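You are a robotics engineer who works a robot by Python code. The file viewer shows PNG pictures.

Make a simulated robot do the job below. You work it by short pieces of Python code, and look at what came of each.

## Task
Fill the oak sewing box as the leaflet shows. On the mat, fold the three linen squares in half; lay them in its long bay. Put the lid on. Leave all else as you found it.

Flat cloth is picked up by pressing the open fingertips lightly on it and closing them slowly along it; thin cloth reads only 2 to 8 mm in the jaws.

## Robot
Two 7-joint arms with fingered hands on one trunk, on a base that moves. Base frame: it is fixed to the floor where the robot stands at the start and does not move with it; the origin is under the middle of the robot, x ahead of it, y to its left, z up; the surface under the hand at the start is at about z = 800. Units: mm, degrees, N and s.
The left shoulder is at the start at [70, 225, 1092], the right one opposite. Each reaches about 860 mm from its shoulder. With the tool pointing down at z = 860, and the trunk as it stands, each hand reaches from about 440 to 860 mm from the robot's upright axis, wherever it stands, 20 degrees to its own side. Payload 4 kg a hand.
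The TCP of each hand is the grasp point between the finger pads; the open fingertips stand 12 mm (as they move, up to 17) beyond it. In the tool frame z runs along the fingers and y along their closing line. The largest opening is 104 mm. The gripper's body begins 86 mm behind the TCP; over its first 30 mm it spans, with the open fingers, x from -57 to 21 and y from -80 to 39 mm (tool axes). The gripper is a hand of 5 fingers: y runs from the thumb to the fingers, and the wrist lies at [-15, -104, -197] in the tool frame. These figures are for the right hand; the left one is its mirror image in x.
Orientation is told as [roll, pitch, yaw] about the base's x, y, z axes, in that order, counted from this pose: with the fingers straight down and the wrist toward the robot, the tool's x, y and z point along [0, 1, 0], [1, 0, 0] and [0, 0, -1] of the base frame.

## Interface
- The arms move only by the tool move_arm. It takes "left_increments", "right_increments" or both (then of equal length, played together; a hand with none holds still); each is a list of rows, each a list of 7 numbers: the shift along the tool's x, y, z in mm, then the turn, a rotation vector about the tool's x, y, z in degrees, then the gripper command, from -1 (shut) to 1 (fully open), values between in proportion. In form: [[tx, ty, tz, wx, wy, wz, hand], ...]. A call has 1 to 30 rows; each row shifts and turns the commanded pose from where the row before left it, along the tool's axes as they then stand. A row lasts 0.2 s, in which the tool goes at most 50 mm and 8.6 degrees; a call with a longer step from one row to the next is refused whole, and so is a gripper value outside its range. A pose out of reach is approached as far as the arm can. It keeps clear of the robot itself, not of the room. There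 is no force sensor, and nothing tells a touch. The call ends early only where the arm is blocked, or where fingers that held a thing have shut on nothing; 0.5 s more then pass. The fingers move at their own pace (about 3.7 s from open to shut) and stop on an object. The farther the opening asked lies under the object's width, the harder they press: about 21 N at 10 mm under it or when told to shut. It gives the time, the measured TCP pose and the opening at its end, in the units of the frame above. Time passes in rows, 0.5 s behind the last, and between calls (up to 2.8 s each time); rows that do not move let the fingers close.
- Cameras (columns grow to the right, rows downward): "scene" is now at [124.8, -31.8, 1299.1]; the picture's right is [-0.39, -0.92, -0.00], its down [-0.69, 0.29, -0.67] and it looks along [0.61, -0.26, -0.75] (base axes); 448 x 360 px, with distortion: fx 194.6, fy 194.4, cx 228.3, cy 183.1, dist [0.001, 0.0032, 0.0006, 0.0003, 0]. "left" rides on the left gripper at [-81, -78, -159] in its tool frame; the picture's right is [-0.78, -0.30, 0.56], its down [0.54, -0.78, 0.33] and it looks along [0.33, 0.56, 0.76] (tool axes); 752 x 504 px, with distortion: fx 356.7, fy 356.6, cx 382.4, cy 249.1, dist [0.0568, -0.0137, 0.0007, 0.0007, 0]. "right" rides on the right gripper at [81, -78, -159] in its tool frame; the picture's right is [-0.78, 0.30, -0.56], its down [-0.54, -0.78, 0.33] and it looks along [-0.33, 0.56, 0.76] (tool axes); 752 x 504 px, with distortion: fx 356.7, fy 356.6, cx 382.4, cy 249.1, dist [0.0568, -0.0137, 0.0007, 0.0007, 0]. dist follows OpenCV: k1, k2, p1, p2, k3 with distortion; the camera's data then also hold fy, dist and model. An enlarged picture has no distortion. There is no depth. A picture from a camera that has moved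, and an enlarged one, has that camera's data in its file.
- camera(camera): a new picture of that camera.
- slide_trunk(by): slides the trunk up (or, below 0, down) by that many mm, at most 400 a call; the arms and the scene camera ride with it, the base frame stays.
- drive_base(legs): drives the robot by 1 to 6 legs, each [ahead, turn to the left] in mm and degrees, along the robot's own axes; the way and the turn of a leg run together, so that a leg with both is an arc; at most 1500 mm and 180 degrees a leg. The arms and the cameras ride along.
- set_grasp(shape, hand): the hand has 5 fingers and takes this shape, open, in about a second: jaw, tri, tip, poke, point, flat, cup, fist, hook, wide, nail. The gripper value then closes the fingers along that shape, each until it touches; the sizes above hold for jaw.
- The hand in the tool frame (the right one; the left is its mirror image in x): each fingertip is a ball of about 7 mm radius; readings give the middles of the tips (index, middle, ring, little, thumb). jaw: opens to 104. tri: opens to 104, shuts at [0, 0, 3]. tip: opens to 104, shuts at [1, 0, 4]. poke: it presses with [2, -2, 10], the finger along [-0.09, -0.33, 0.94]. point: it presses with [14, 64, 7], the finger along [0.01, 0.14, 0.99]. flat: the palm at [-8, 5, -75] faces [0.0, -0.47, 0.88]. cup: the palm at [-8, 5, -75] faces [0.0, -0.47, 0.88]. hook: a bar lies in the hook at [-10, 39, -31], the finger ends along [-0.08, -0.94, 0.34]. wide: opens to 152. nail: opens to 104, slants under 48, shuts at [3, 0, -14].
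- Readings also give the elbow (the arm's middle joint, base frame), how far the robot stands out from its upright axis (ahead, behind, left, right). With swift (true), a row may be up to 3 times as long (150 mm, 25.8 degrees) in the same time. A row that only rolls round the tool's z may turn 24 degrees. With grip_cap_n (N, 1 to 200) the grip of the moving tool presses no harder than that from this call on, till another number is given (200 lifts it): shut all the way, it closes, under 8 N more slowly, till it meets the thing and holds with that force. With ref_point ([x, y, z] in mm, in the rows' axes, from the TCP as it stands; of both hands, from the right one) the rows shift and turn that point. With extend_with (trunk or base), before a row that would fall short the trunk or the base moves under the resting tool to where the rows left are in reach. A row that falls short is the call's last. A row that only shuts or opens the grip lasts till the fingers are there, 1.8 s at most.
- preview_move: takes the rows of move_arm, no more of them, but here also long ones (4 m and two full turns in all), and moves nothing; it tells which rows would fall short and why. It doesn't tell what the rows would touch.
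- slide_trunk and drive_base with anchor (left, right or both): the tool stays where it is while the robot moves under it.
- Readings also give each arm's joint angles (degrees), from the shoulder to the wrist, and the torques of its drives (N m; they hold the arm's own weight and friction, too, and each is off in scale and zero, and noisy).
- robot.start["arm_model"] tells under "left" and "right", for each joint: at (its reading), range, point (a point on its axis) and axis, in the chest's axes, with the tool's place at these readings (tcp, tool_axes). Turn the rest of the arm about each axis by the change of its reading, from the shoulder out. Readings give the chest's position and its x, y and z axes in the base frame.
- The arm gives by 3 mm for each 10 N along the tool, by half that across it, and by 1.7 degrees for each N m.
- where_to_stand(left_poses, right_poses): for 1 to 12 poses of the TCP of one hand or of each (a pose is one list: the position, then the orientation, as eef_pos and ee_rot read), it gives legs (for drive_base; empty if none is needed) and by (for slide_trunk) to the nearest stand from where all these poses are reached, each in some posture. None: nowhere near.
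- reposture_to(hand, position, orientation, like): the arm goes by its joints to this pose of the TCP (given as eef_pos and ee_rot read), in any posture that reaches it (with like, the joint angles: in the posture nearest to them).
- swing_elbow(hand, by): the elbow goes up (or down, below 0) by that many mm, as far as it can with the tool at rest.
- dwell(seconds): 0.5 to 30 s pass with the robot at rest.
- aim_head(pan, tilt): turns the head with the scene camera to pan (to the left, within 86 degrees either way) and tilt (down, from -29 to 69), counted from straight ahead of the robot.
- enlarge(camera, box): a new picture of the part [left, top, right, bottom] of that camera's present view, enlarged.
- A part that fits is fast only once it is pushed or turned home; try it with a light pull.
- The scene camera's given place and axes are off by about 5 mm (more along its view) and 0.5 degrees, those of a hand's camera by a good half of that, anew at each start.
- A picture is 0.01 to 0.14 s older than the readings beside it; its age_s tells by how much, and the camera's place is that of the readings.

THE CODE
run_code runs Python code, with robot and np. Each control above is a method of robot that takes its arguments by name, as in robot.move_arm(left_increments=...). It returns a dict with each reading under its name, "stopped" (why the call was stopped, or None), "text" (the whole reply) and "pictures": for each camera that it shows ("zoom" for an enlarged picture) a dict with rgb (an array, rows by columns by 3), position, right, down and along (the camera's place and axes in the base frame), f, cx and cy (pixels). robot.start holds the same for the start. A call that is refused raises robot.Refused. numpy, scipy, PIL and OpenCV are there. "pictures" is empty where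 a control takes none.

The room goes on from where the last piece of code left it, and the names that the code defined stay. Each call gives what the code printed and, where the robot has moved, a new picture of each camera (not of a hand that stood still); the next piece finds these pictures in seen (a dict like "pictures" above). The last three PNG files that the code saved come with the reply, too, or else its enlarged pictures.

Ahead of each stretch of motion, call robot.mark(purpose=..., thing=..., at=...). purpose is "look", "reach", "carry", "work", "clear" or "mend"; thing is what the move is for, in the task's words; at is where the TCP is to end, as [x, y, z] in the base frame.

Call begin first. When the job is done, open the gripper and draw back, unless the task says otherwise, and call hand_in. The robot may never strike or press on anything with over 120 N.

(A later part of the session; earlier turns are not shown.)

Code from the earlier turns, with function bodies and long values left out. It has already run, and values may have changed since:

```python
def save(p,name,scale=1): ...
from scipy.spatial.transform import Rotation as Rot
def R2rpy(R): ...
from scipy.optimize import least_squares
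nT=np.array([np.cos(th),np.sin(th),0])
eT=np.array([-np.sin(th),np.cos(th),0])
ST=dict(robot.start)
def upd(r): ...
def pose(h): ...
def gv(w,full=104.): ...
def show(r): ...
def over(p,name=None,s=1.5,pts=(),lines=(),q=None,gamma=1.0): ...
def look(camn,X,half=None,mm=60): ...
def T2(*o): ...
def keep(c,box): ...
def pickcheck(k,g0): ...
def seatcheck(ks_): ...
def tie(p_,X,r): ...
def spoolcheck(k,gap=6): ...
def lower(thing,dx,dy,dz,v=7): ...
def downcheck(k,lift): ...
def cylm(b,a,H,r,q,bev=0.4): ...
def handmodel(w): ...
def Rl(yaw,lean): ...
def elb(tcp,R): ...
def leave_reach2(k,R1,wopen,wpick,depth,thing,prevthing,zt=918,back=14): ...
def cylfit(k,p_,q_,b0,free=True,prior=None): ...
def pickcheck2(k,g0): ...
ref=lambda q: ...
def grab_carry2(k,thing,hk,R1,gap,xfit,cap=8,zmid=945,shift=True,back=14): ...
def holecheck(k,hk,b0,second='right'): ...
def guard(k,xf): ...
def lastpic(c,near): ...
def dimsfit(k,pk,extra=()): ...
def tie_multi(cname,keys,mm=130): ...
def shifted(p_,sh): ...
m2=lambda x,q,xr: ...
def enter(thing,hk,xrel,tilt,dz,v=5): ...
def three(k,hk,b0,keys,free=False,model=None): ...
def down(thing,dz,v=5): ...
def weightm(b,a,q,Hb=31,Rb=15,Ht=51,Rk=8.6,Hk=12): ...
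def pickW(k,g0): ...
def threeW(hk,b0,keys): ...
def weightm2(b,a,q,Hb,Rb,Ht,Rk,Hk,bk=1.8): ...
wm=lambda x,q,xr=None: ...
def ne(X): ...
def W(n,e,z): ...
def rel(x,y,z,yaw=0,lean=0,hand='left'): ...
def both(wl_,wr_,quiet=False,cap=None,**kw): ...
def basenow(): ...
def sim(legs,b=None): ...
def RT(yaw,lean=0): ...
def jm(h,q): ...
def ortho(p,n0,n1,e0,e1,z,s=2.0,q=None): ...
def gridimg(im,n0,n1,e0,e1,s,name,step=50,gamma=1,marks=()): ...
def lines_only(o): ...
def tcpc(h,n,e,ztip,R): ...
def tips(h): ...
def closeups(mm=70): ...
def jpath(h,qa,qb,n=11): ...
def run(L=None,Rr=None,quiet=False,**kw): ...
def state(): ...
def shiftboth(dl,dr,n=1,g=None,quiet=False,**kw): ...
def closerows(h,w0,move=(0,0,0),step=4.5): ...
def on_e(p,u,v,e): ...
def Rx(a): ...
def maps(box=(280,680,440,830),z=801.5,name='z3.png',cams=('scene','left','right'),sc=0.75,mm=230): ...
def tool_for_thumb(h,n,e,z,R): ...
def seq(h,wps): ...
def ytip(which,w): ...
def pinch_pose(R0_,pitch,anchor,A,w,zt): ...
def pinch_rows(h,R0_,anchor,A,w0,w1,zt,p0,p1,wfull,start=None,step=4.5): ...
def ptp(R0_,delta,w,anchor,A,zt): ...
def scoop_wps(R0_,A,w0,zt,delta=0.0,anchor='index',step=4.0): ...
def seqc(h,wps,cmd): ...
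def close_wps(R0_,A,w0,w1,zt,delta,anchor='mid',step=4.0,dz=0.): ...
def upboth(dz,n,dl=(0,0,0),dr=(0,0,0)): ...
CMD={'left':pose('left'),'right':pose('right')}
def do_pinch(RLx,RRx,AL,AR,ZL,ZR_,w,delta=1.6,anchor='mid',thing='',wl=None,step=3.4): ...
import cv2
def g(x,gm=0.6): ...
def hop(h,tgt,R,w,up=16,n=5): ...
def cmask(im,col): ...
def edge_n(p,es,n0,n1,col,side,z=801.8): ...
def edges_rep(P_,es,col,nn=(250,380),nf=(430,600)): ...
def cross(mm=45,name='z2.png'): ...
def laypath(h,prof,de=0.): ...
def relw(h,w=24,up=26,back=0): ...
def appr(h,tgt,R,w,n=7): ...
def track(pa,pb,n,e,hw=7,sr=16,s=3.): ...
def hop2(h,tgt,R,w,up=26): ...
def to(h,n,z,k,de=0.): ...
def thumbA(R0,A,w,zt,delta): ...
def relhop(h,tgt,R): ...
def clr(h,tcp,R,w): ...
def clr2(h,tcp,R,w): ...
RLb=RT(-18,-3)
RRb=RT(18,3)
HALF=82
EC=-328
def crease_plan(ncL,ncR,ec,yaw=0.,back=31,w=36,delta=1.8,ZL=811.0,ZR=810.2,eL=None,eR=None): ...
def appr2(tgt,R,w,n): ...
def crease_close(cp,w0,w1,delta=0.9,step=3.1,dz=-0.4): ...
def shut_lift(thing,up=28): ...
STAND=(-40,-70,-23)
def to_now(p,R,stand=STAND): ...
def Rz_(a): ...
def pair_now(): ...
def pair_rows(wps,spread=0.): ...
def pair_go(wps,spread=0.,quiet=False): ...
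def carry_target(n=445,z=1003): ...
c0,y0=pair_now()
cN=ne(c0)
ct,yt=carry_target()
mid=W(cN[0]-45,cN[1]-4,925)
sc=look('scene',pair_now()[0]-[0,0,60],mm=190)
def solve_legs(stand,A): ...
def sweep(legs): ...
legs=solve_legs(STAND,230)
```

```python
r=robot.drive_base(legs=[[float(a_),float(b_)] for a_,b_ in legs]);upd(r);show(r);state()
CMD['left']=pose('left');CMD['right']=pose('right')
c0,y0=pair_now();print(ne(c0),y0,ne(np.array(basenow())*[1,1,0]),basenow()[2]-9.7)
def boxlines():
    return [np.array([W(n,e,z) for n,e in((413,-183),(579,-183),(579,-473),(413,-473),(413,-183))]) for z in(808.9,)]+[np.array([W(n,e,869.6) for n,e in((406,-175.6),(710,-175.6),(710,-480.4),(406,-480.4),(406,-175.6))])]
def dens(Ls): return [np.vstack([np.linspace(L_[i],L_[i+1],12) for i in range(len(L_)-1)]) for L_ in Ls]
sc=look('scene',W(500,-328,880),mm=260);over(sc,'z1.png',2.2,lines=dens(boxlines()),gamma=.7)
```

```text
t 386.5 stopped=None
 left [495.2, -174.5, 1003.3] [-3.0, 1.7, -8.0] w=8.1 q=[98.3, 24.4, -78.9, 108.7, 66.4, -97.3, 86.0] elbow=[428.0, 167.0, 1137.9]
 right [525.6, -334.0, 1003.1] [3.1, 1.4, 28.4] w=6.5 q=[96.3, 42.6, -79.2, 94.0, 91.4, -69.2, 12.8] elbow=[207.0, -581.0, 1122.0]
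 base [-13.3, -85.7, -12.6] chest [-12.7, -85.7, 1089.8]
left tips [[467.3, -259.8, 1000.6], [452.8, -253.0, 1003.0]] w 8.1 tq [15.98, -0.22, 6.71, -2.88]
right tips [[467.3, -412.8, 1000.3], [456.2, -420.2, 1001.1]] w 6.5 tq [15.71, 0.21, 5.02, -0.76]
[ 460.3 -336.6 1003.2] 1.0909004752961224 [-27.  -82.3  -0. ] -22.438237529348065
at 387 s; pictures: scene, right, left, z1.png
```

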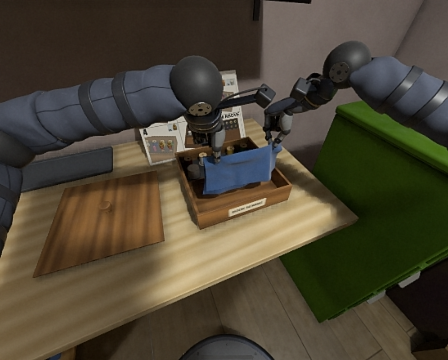

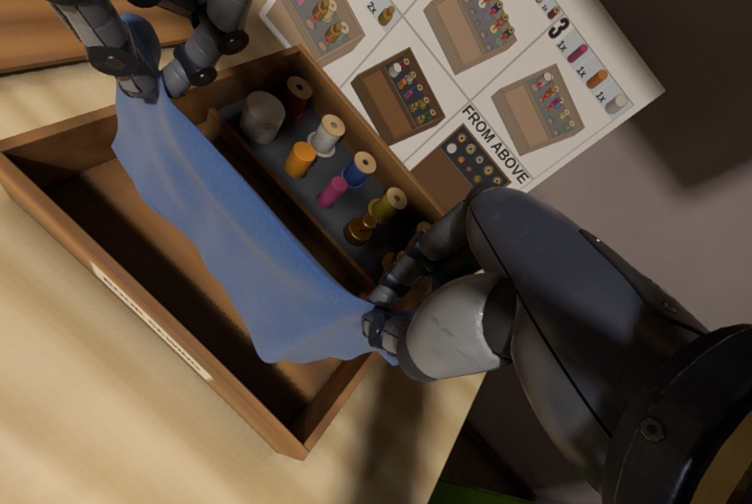

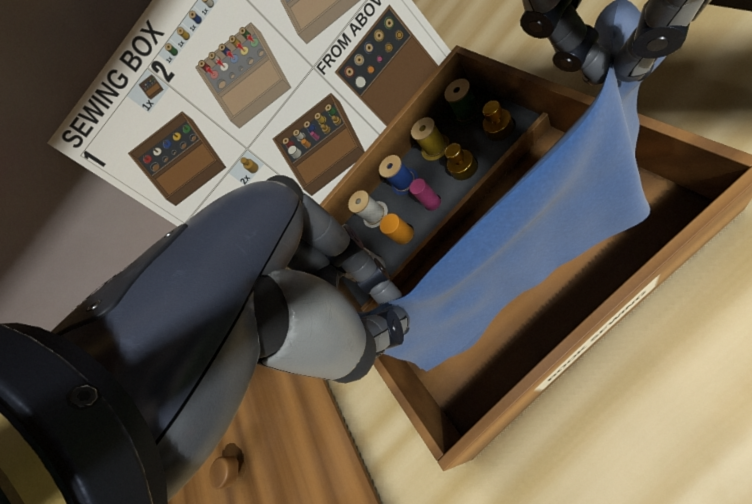

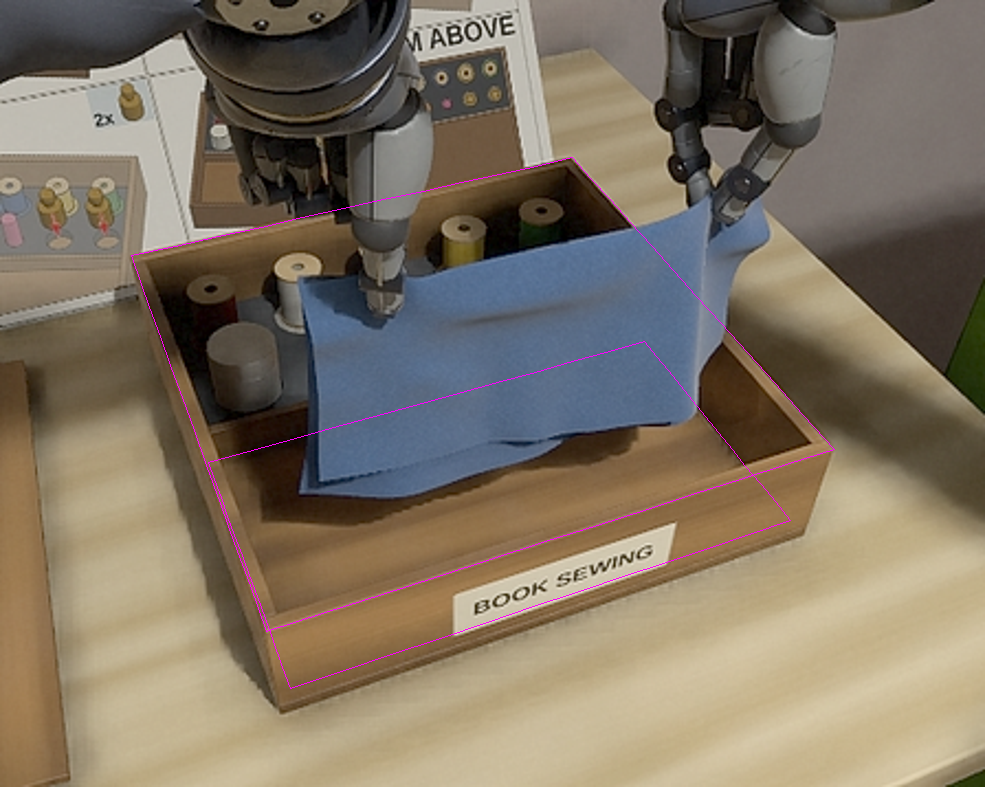

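```python
pl=keep('left',None);pr=keep('right',None)
x=T2((sc,2.2,692,414),(pl,1,647,214),(pr,1,266,362));print('flute',ne(x[0]),x[1])
x=T2((sc,2.2,300,492),(pl,1,425,370),(pr,1,113,148));print('left low corner',ne(x[0]),x[1])
z2=look('left',pose('right')[0]-[0,0,50],mm=90);z4=look('right',pose('right')[0]-[0,0,50],mm=90);z5=look('scene',pose('right')[0]-[0,0,50],mm=90)
save(np.hstack([cv2.resize(g(x,.6),(660,441) if x is not z5 else (552,441)) for x in (z2,z4,z5)]),'z1.png',1.0)
```

```text
flute [ 428.5 -403.2  902.2] [0.6, 0.5, 0.8]
left low corner [ 464.7 -213.8  883.9] [3.7, 2.6, 1.9]
at 388 s; pictures: z1.png
```

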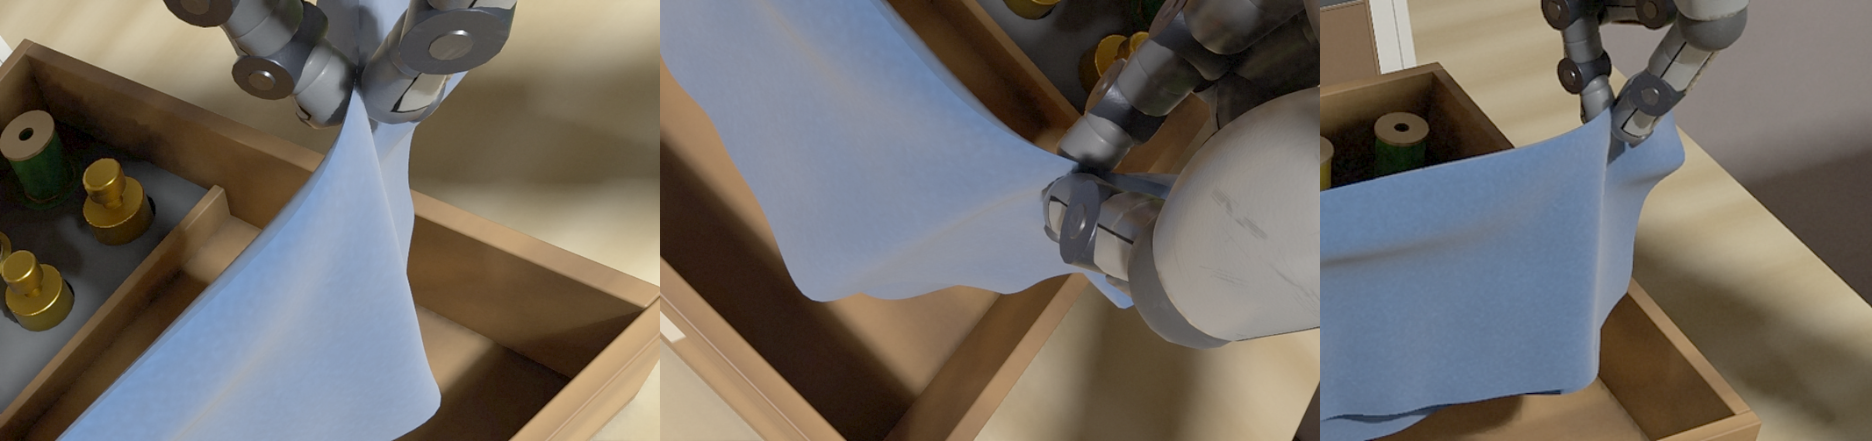

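```python
robot.mark(purpose="carry", thing="blue linen square into the long bay", at=W(540,EC+HALF,827).tolist())
r=pair_go([(W(455,EC,966),0,3),(W(433,EC,936),0,3),(W(435,EC,926),0,1),(W(462,EC,906),0,3),(W(526,EC,839),0,7),(W(540,EC,828),0,3)],spread=2);state()
BB=(390,620,-500,-160)
P1=maps(box=BB,z=812,sc=0.9)
sc=look('scene',W(500,-328,830),mm=200);save(cv2.resize(g(sc,.6),None,fx=2.2,fy=2.2,interpolation=cv2.INTER_CUBIC),'z1.png',1.0)
```

```text
t 392.4 stopped=None
 left [572.8, -151.3, 829.2] [-3.0, 1.7, -8.8] w=8.1 q=[82.5, 29.3, -91.0, 99.8, 48.4, -75.9, 81.2] elbow=[424.0, 194.0, 1050.0]
 right [600.0, -312.9, 828.0] [3.2, 1.4, 27.4] w=6.5 q=[80.1, 31.1, -85.0, 77.2, 80.8, -52.2, 7.1] elbow=[253.0, -534.0, 1041.0]
 base [-13.3, -85.7, -12.6] chest [-13.1, -85.8, 1089.4]
left tips [[547.7, -250.1, 826.5], [533.2, -243.2, 828.9]] w 8.1 tq [16.12, 0.39, 6.39, -1.25]
right tips [[544.3, -404.6, 825.2], [533.1, -411.8, 826.0]] w 6.5 tq [18.31, 1.72, 4.31, 0.45]
at 392 s; pictures: scene, right, left, z3.png, z1.png
```

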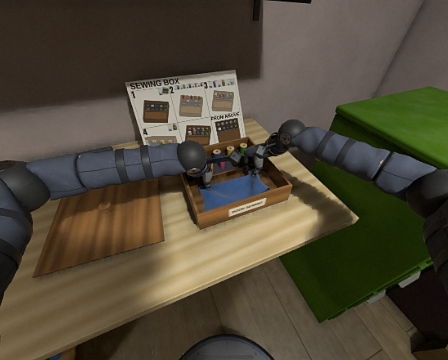

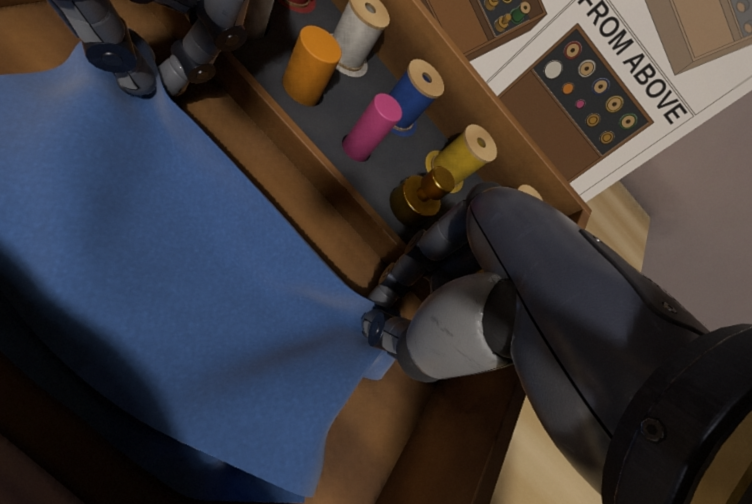

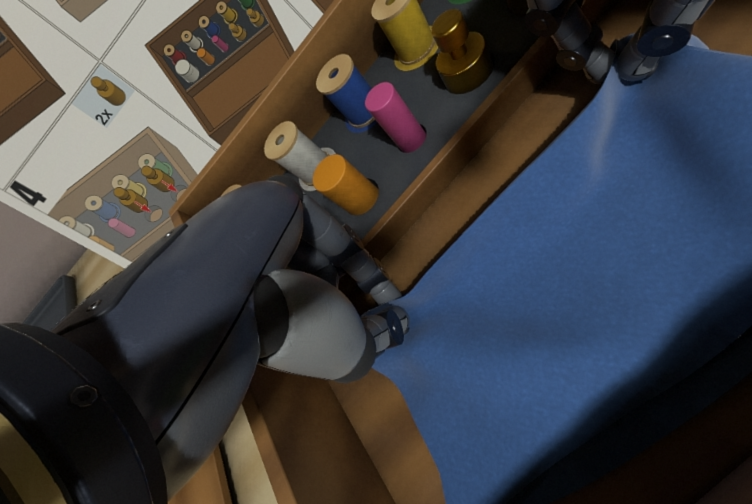

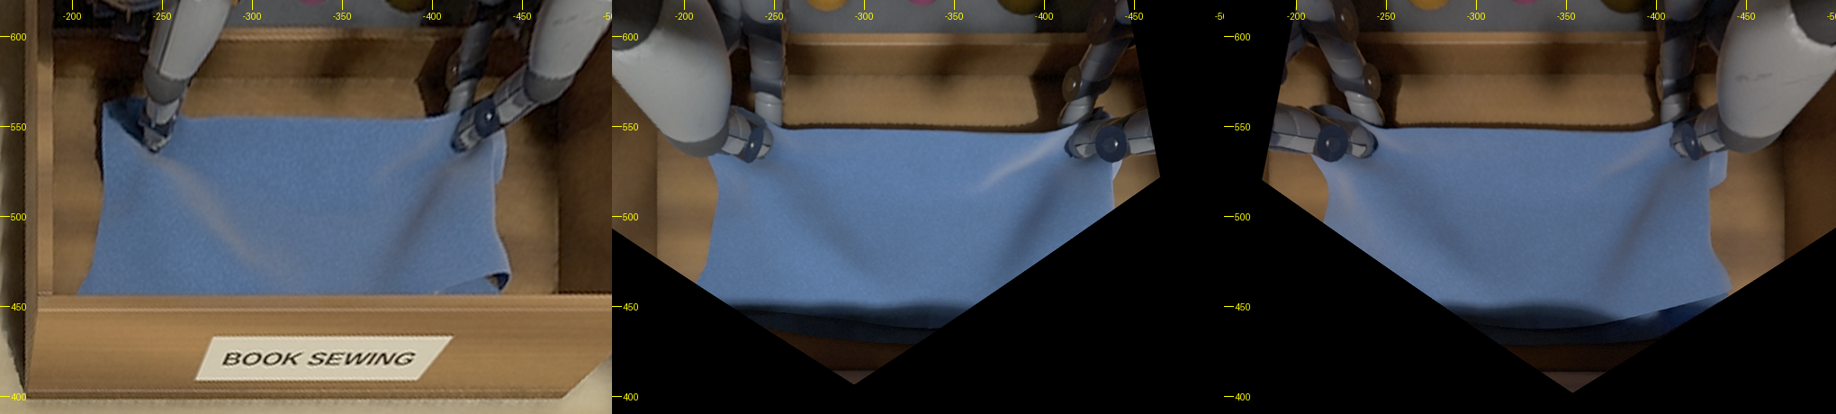

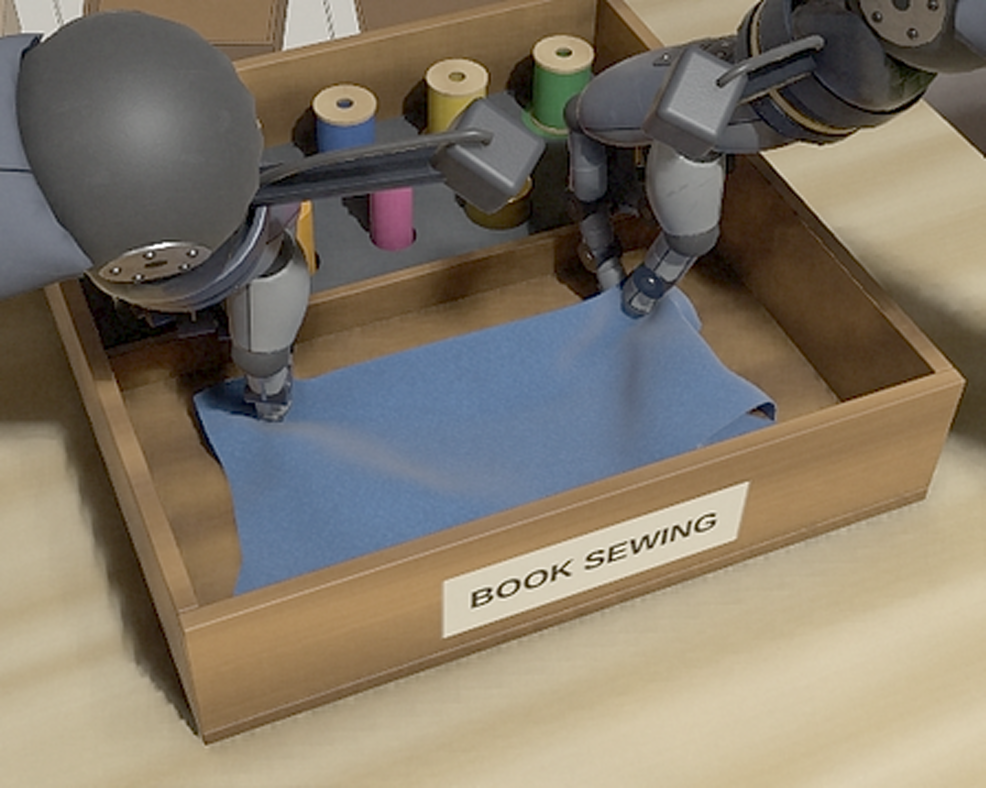

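```python
def release_bay(thing,up=95,back=25,w=20):
    robot.mark(purpose="clear", thing=thing, at=(CMD['left'][0]+[0,0,up]-back*nT).tolist())
    def wp(h):
        p,R=CMD[h];return [(p,R,1,gv(w)),(p+[0,0,3],R,2),(p+[0,0,30]-3*nT,R,3),(p+[0,0,up]-back*nT,R,3)]
    r=run(seqc('left',wp('left'),CMD['left']),seqc('right',wp('right'),CMD['right']));state()
    if r['stopped']: CMD['left']=pose('left');CMD['right']=pose('right')
def baylook(z=812):
    P_=[keep('left',None),keep('right',None)]
    save(np.hstack([gridimg(ortho(p_,*BB,z,s=2.6),*BB,2.6,None,step=25,gamma=.45) for p_ in P_]),'z3.png',1.0)
    sc=look('scene',W(500,-328,830),mm=200);save(cv2.resize(g(sc,.6),None,fx=2.2,fy=2.2,interpolation=cv2.INTER_CUBIC),'z1.png',1.0);return P_
release_bay("blue linen square",back=45)
P1=baylook()
```

```text
t 396.1 stopped=None
 left [528.4, -159.4, 923.7] [-3.0, 1.7, -9.2] w=21.6 q=[90.8, 28.8, -84.8, 108.3, 57.7, -87.8, 83.2] elbow=[427.0, 190.9, 1095.0]
 right [555.6, -320.5, 922.9] [3.2, 1.4, 27.4] w=20.8 q=[89.4, 38.8, -83.5, 90.4, 84.9, -60.7, 13.5] elbow=[226.0, -567.0, 1089.0]
 base [-13.3, -85.7, -12.6] chest [-13.0, -85.9, 1088.9]
left tips [[509.1, -251.7, 919.2], [477.5, -240.7, 921.5]] w 21.6 tq [15.53, -1.48, 6.87, -2.13]
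right tips [[508.7, -404.3, 919.0], [476.4, -414.6, 920.9]] w 20.8 tq [17.34, 0.29, 5.11, 0.2]
at 396 s; pictures: scene, right, left, z3.png, z1.png
```

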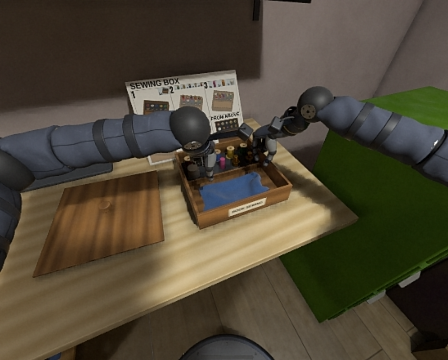

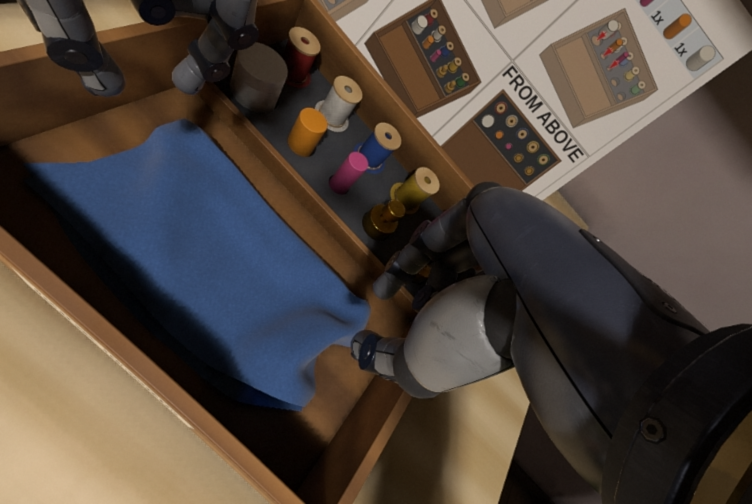

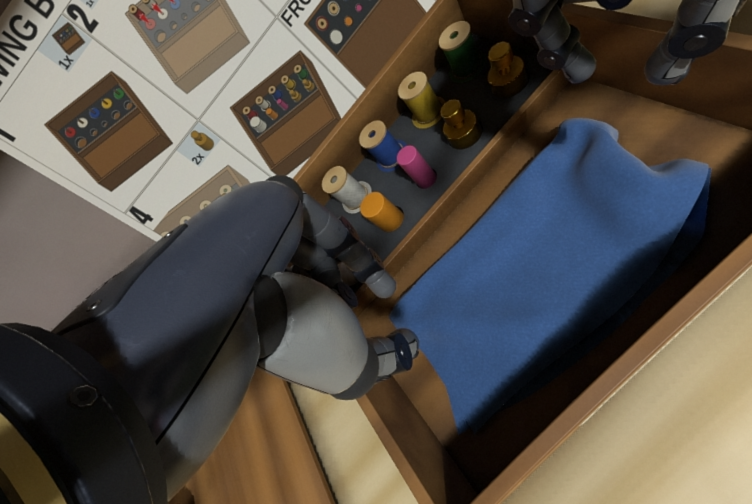

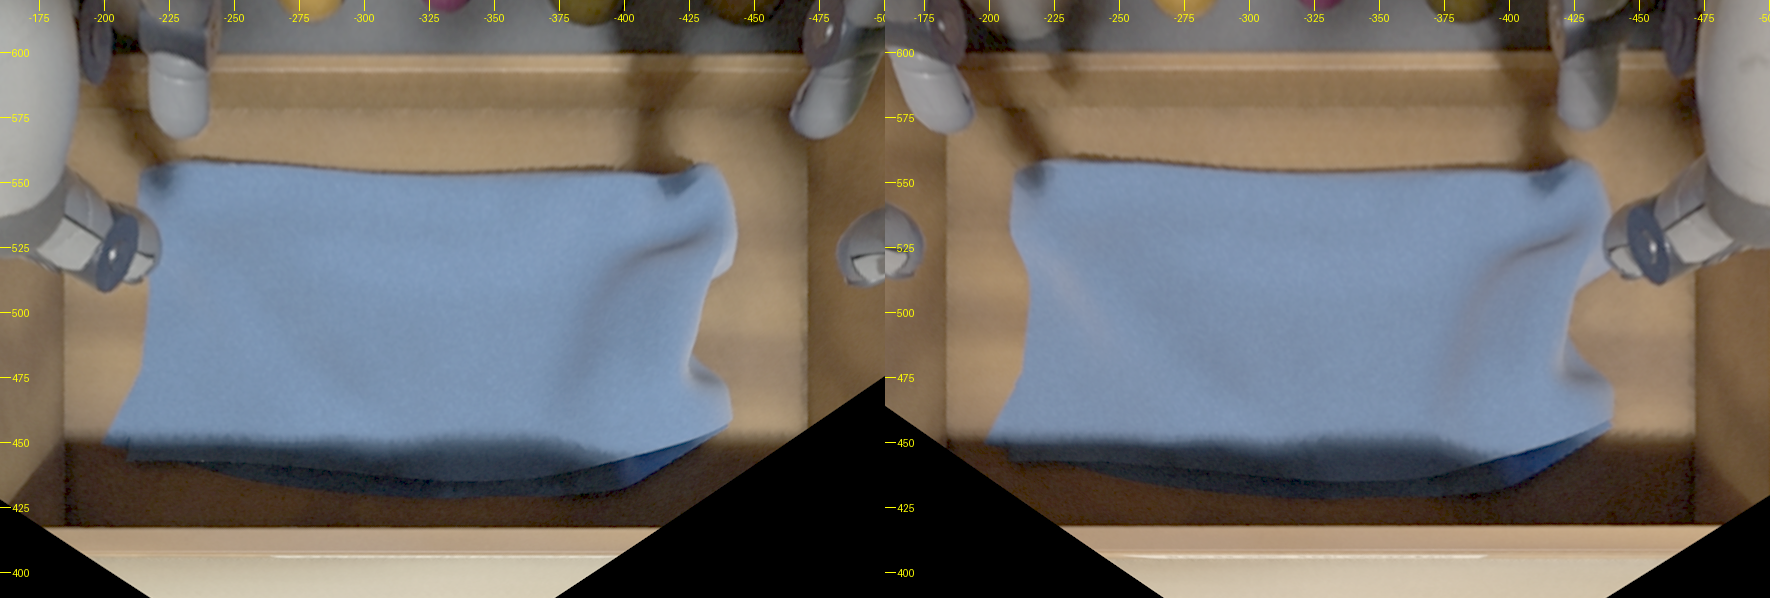

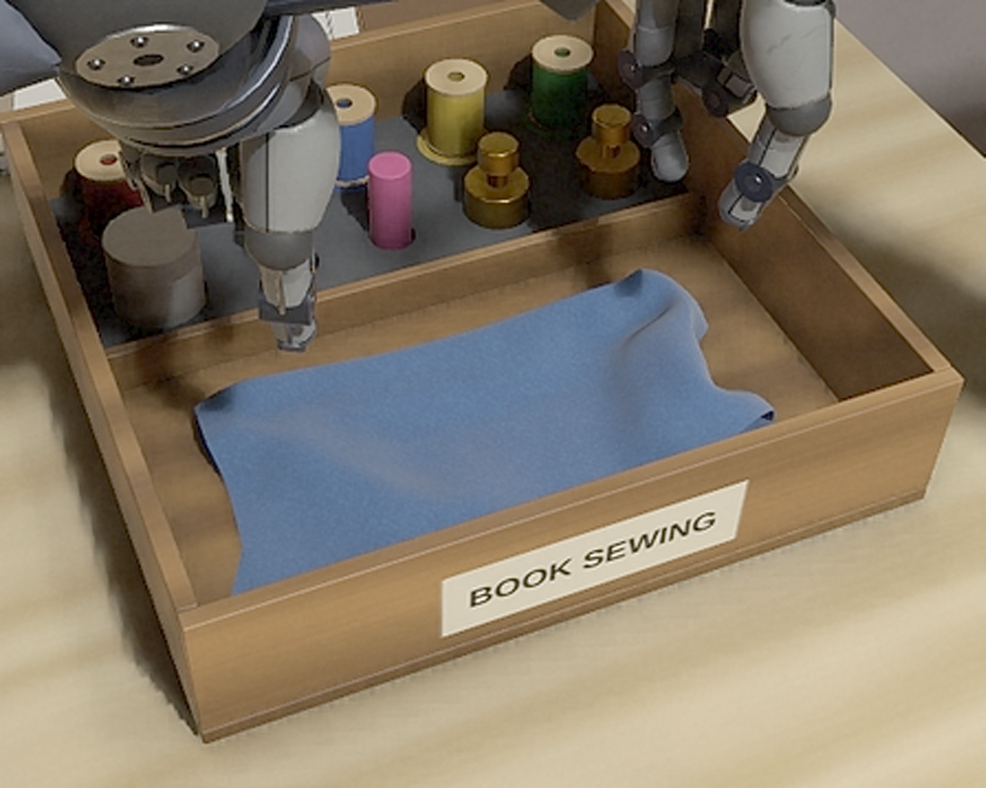

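```python
X=W(495,-425,818)
za=look('left',X,mm=85);zb=look('right',X,mm=85);zc=look('scene',X,mm=80)
save(np.hstack([g(za,.5),g(zb,.5)]),'z1.png',1.2);save(cv2.resize(g(zc,.6),None,fx=2,fy=2,interpolation=cv2.INTER_CUBIC),'z2.png',1.0)
```

```text
at 396 s; pictures: z1.png, z2.png
```

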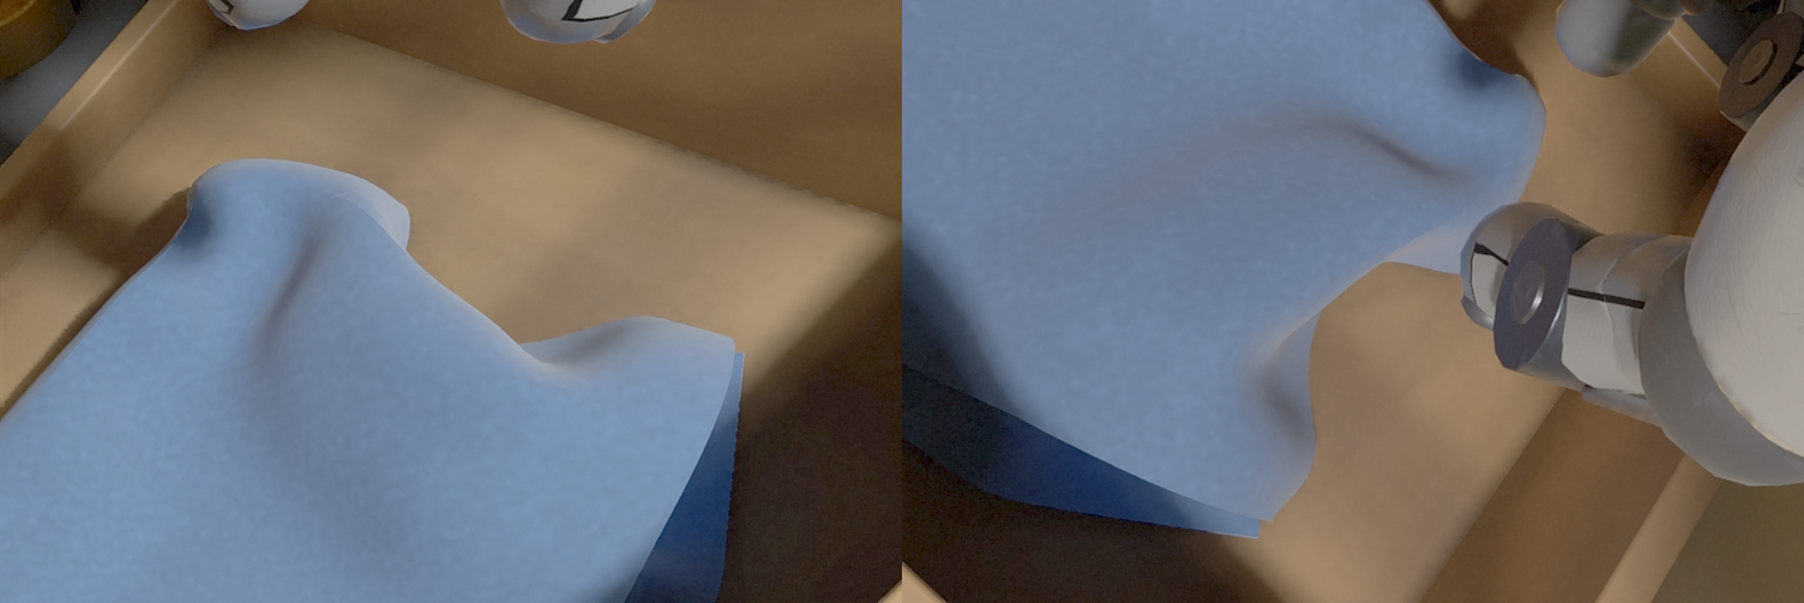

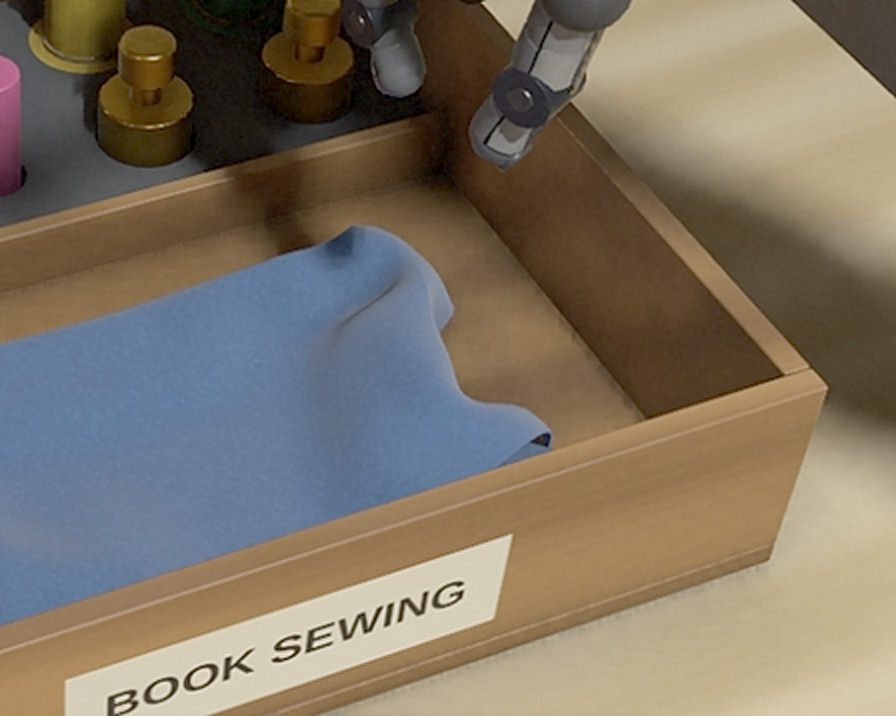

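```python
x=T2((za,1.2,410,222),(zc,2,453,312));print('crease end',ne(x[0]),x[1])
x=T2((za,1.2,195,188),(zb,1.2,1518-902,75),(zc,2,355,227));print('kink',ne(x[0]),x[1])
x=T2((za,1.2,743,353),(zb,1.2,1258-902,537));print('corner',ne(x[0]),x[1])
x=T2((za,1.2,295,290),(zb,1.2,1345-902,128),(zc,2,365,310));print('hump',ne(x[0]),x[1])
for lean,yaw in((-20,10),(-25,12),(-25,20)):
    Rm=RT(yaw,lean)
    for A in((528,-434),(556,-444)):
        p,R=ptp(Rm,5,24,'index',A,822);print(lean,yaw,A,clr2('right',p,R,24),ne(p+R@[81,-78,-165]).round(0))
```

```text
crease end [ 514.3 -437.4  815.2] [0.3, 0.3]
kink [ 547.2 -419.3  828.9] [0.4, 1.2, 0.9]
corner [ 456.3 -440.   811.8] [0.2, 0.2]
hump [ 510.3 -402.2  836.1] [4.0, 3.2, 3.0]
-20 10 (528, -434) ((51.9, 'W1', 4), [('rightw', 10, 17), ('div', 26, 4)]) [ 431. -311.  958.]
-20 10 (556, -444) ((22.6, 'W1', 4), [('rightw', 3, 17), ('div', 5, 2)]) [ 459. -321.  958.]
-25 12 (528, -434) ((54.1, 'W1', 4), [('rightw', 15, 17), ('div', 27, 4)]) [ 424. -303.  945.]
-25 12 (556, -444) ((24.7, 'W1', 4), [('rightw', 8, 17), ('div', 5, 2)]) [ 452. -313.  945.]
-25 20 (528, -434) ((55.6, 'W1', 16), [('rightw', 14, 17)]) [ 407. -319.  945.]
-25 20 (556, -444) ((27.9, 'W1', 13), [('rightw', 7, 17), ('div', 6, 2)]) [ 435. -329.  945.]
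at 396 s; pictures: none, as the robot has not moved
```

```python
Rm=RT(14,-24);wd=24
p0,R0_=ptp(Rm,5,wd,'index',(526,-432),821.8);p1,_=ptp(Rm,5,wd,'index',(555,-442),821.8)
robot.mark(purpose="mend", thing="blue linen square: straighten its right end", at=p1.tolist())
wr=[(p0+[0,0,40],R0_,6,gv(wd)),(p0+[0,0,12],R0_,2),(p0,R0_,3),(p1,R0_,6)]
wl=[(W(450,-225,1003),CMD['left'][1],5,gv(36)),(W(450,-225,1003),CMD['left'][1],12)]
r=run(seqc('left',wl,CMD['left']),seqc('right',wr,CMD['right']));state()
P1=baylook()
```

```text
t 400.6 stopped=None
 left [480.6, -146.2, 1003.9] [-3.0, 1.7, -9.2] w=36.5 q=[99.2, 29.6, -78.3, 114.9, 68.6, -97.3, 86.1] elbow=[422.1, 196.0, 1139.0]
 right [601.8, -347.3, 822.4] [-24.3, 6.9, 20.8] w=24.6 q=[87.3, 26.9, -97.9, 84.5, 53.6, -63.0, 26.2] elbow=[272.0, -516.0, 1070.0]
 base [-13.3, -85.7, -12.6] chest [-13.1, -85.8, 1087.3]
left tips [[472.8, -233.4, 999.3], [424.2, -216.8, 1001.9]] w 36.5 tq [15.07, -1.19, 6.34, -3.53]
right tips [[554.2, -441.3, 816.5], [515.3, -448.5, 822.7]] w 24.6 tq [17.9, -0.03, 4.57, 0.28]
at 401 s; pictures: scene, right, left, z3.png, z1.png
```

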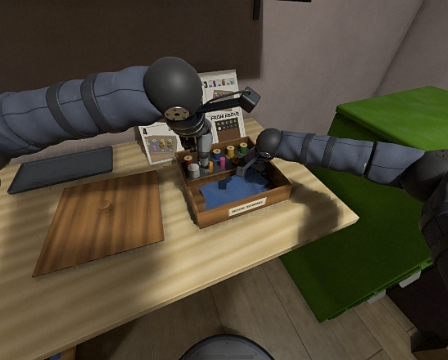

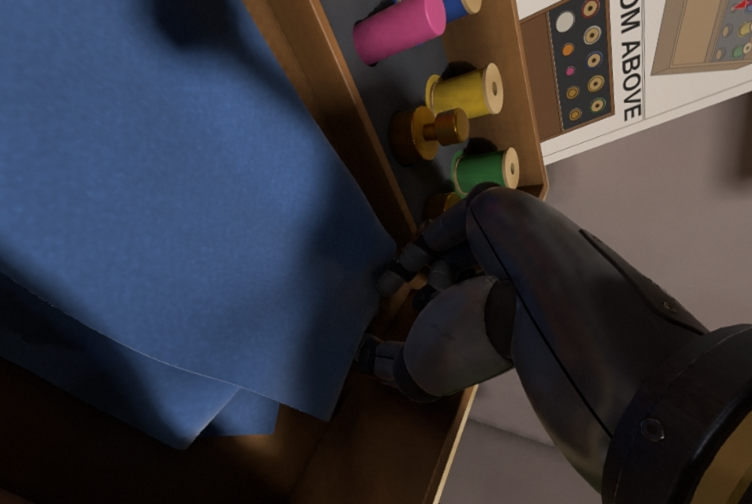

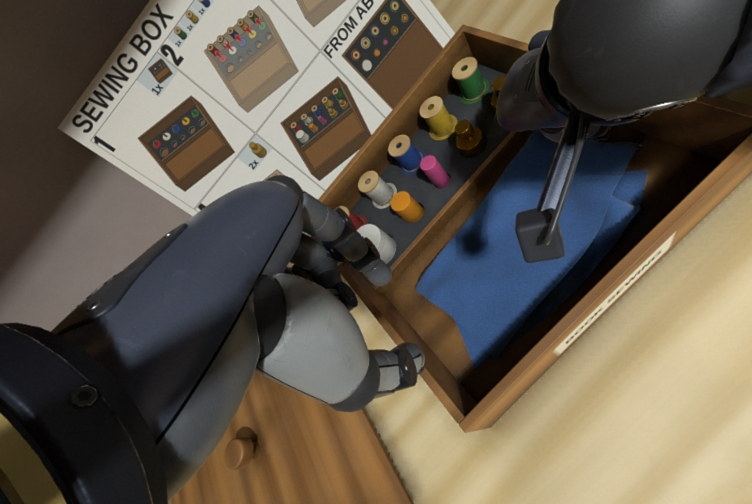

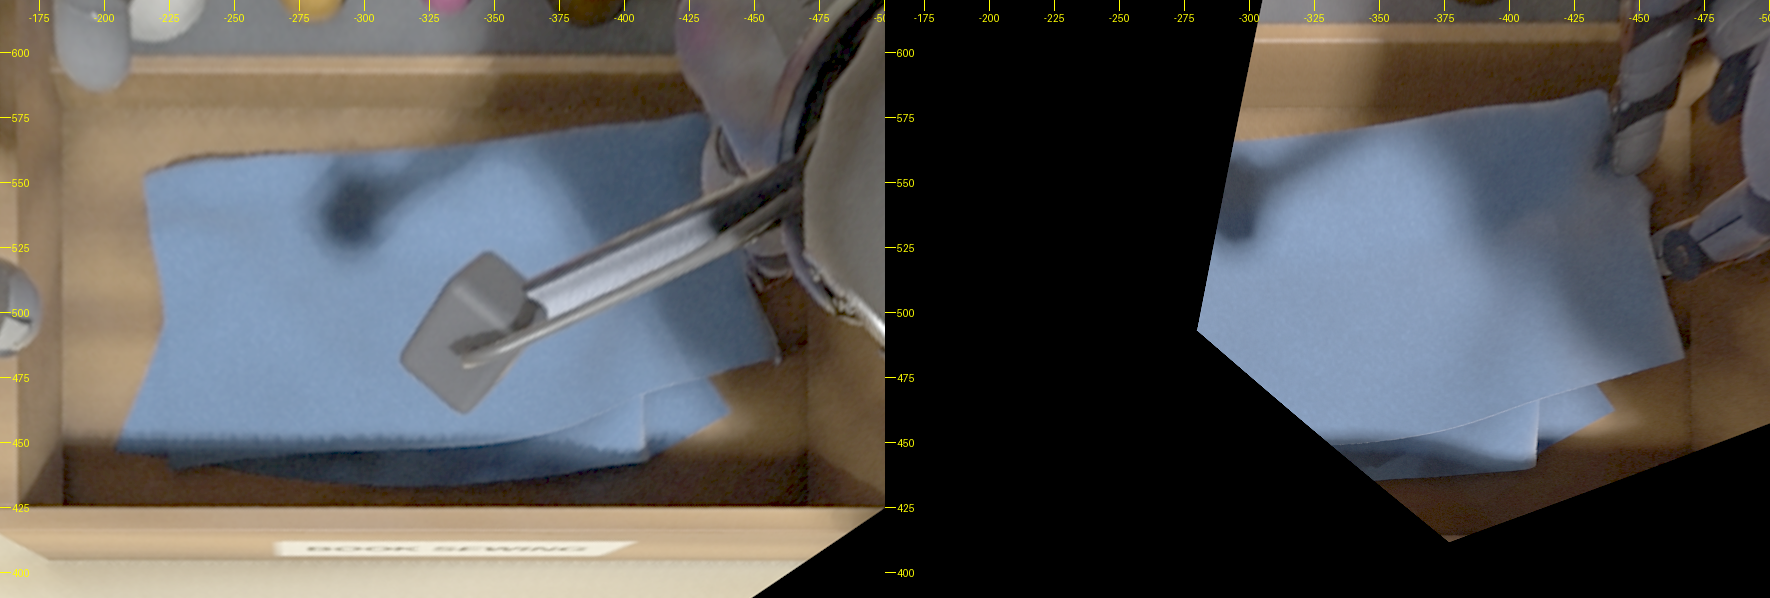

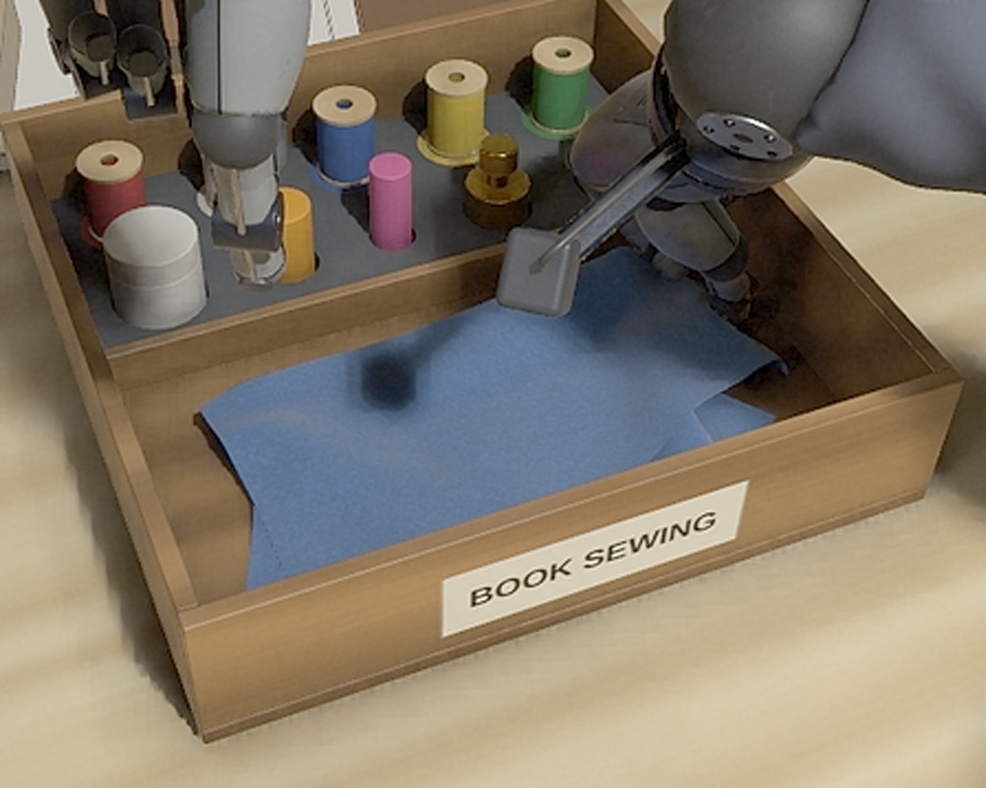

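```python
Rm2=RT(14,-10)
p2,R2_=ptp(Rm2,5,wd,'index',(500,-415),870)
r=run(None,seqc('right',[(CMD['right'][0]+[0,0,14],CMD['right'][1],2),(p2,R2_,5)],CMD['right']));state()
P1=baylook()
X=W(505,-425,818)
za=look('left',X,mm=90);zb=look('right',X,mm=90)
save(np.hstack([g(za,.45),g(zb,.45)]),'z2.png',1.2)
```

```text
t 402.8 stopped=None
 left [481.2, -145.9, 1003.5] [-3.0, 1.7, -9.2] w=36.5 q=[99.0, 29.7, -78.5, 115.0, 68.3, -97.1, 86.2] elbow=[422.0, 197.0, 1139.0]
 right [544.5, -330.8, 870.1] [-10.1, 7.4, 22.5] w=24.6 q=[89.9, 36.0, -91.7, 95.7, 68.4, -65.3, 25.5] elbow=[238.0, -555.0, 1088.0]
 base [-13.3, -85.7, -12.6] chest [-12.7, -85.7, 1089.2]
left tips [[473.5, -233.2, 998.9], [424.8, -216.6, 1001.5]] w 36.5 tq [15.23, -1.8, 6.56, -3.59]
right tips [[498.5, -414.3, 863.5], [461.6, -422.6, 870.4]] w 24.6 tq [16.72, -0.34, 4.88, -0.25]
at 403 s; pictures: scene, right, z3.png, z1.png, z2.png
```

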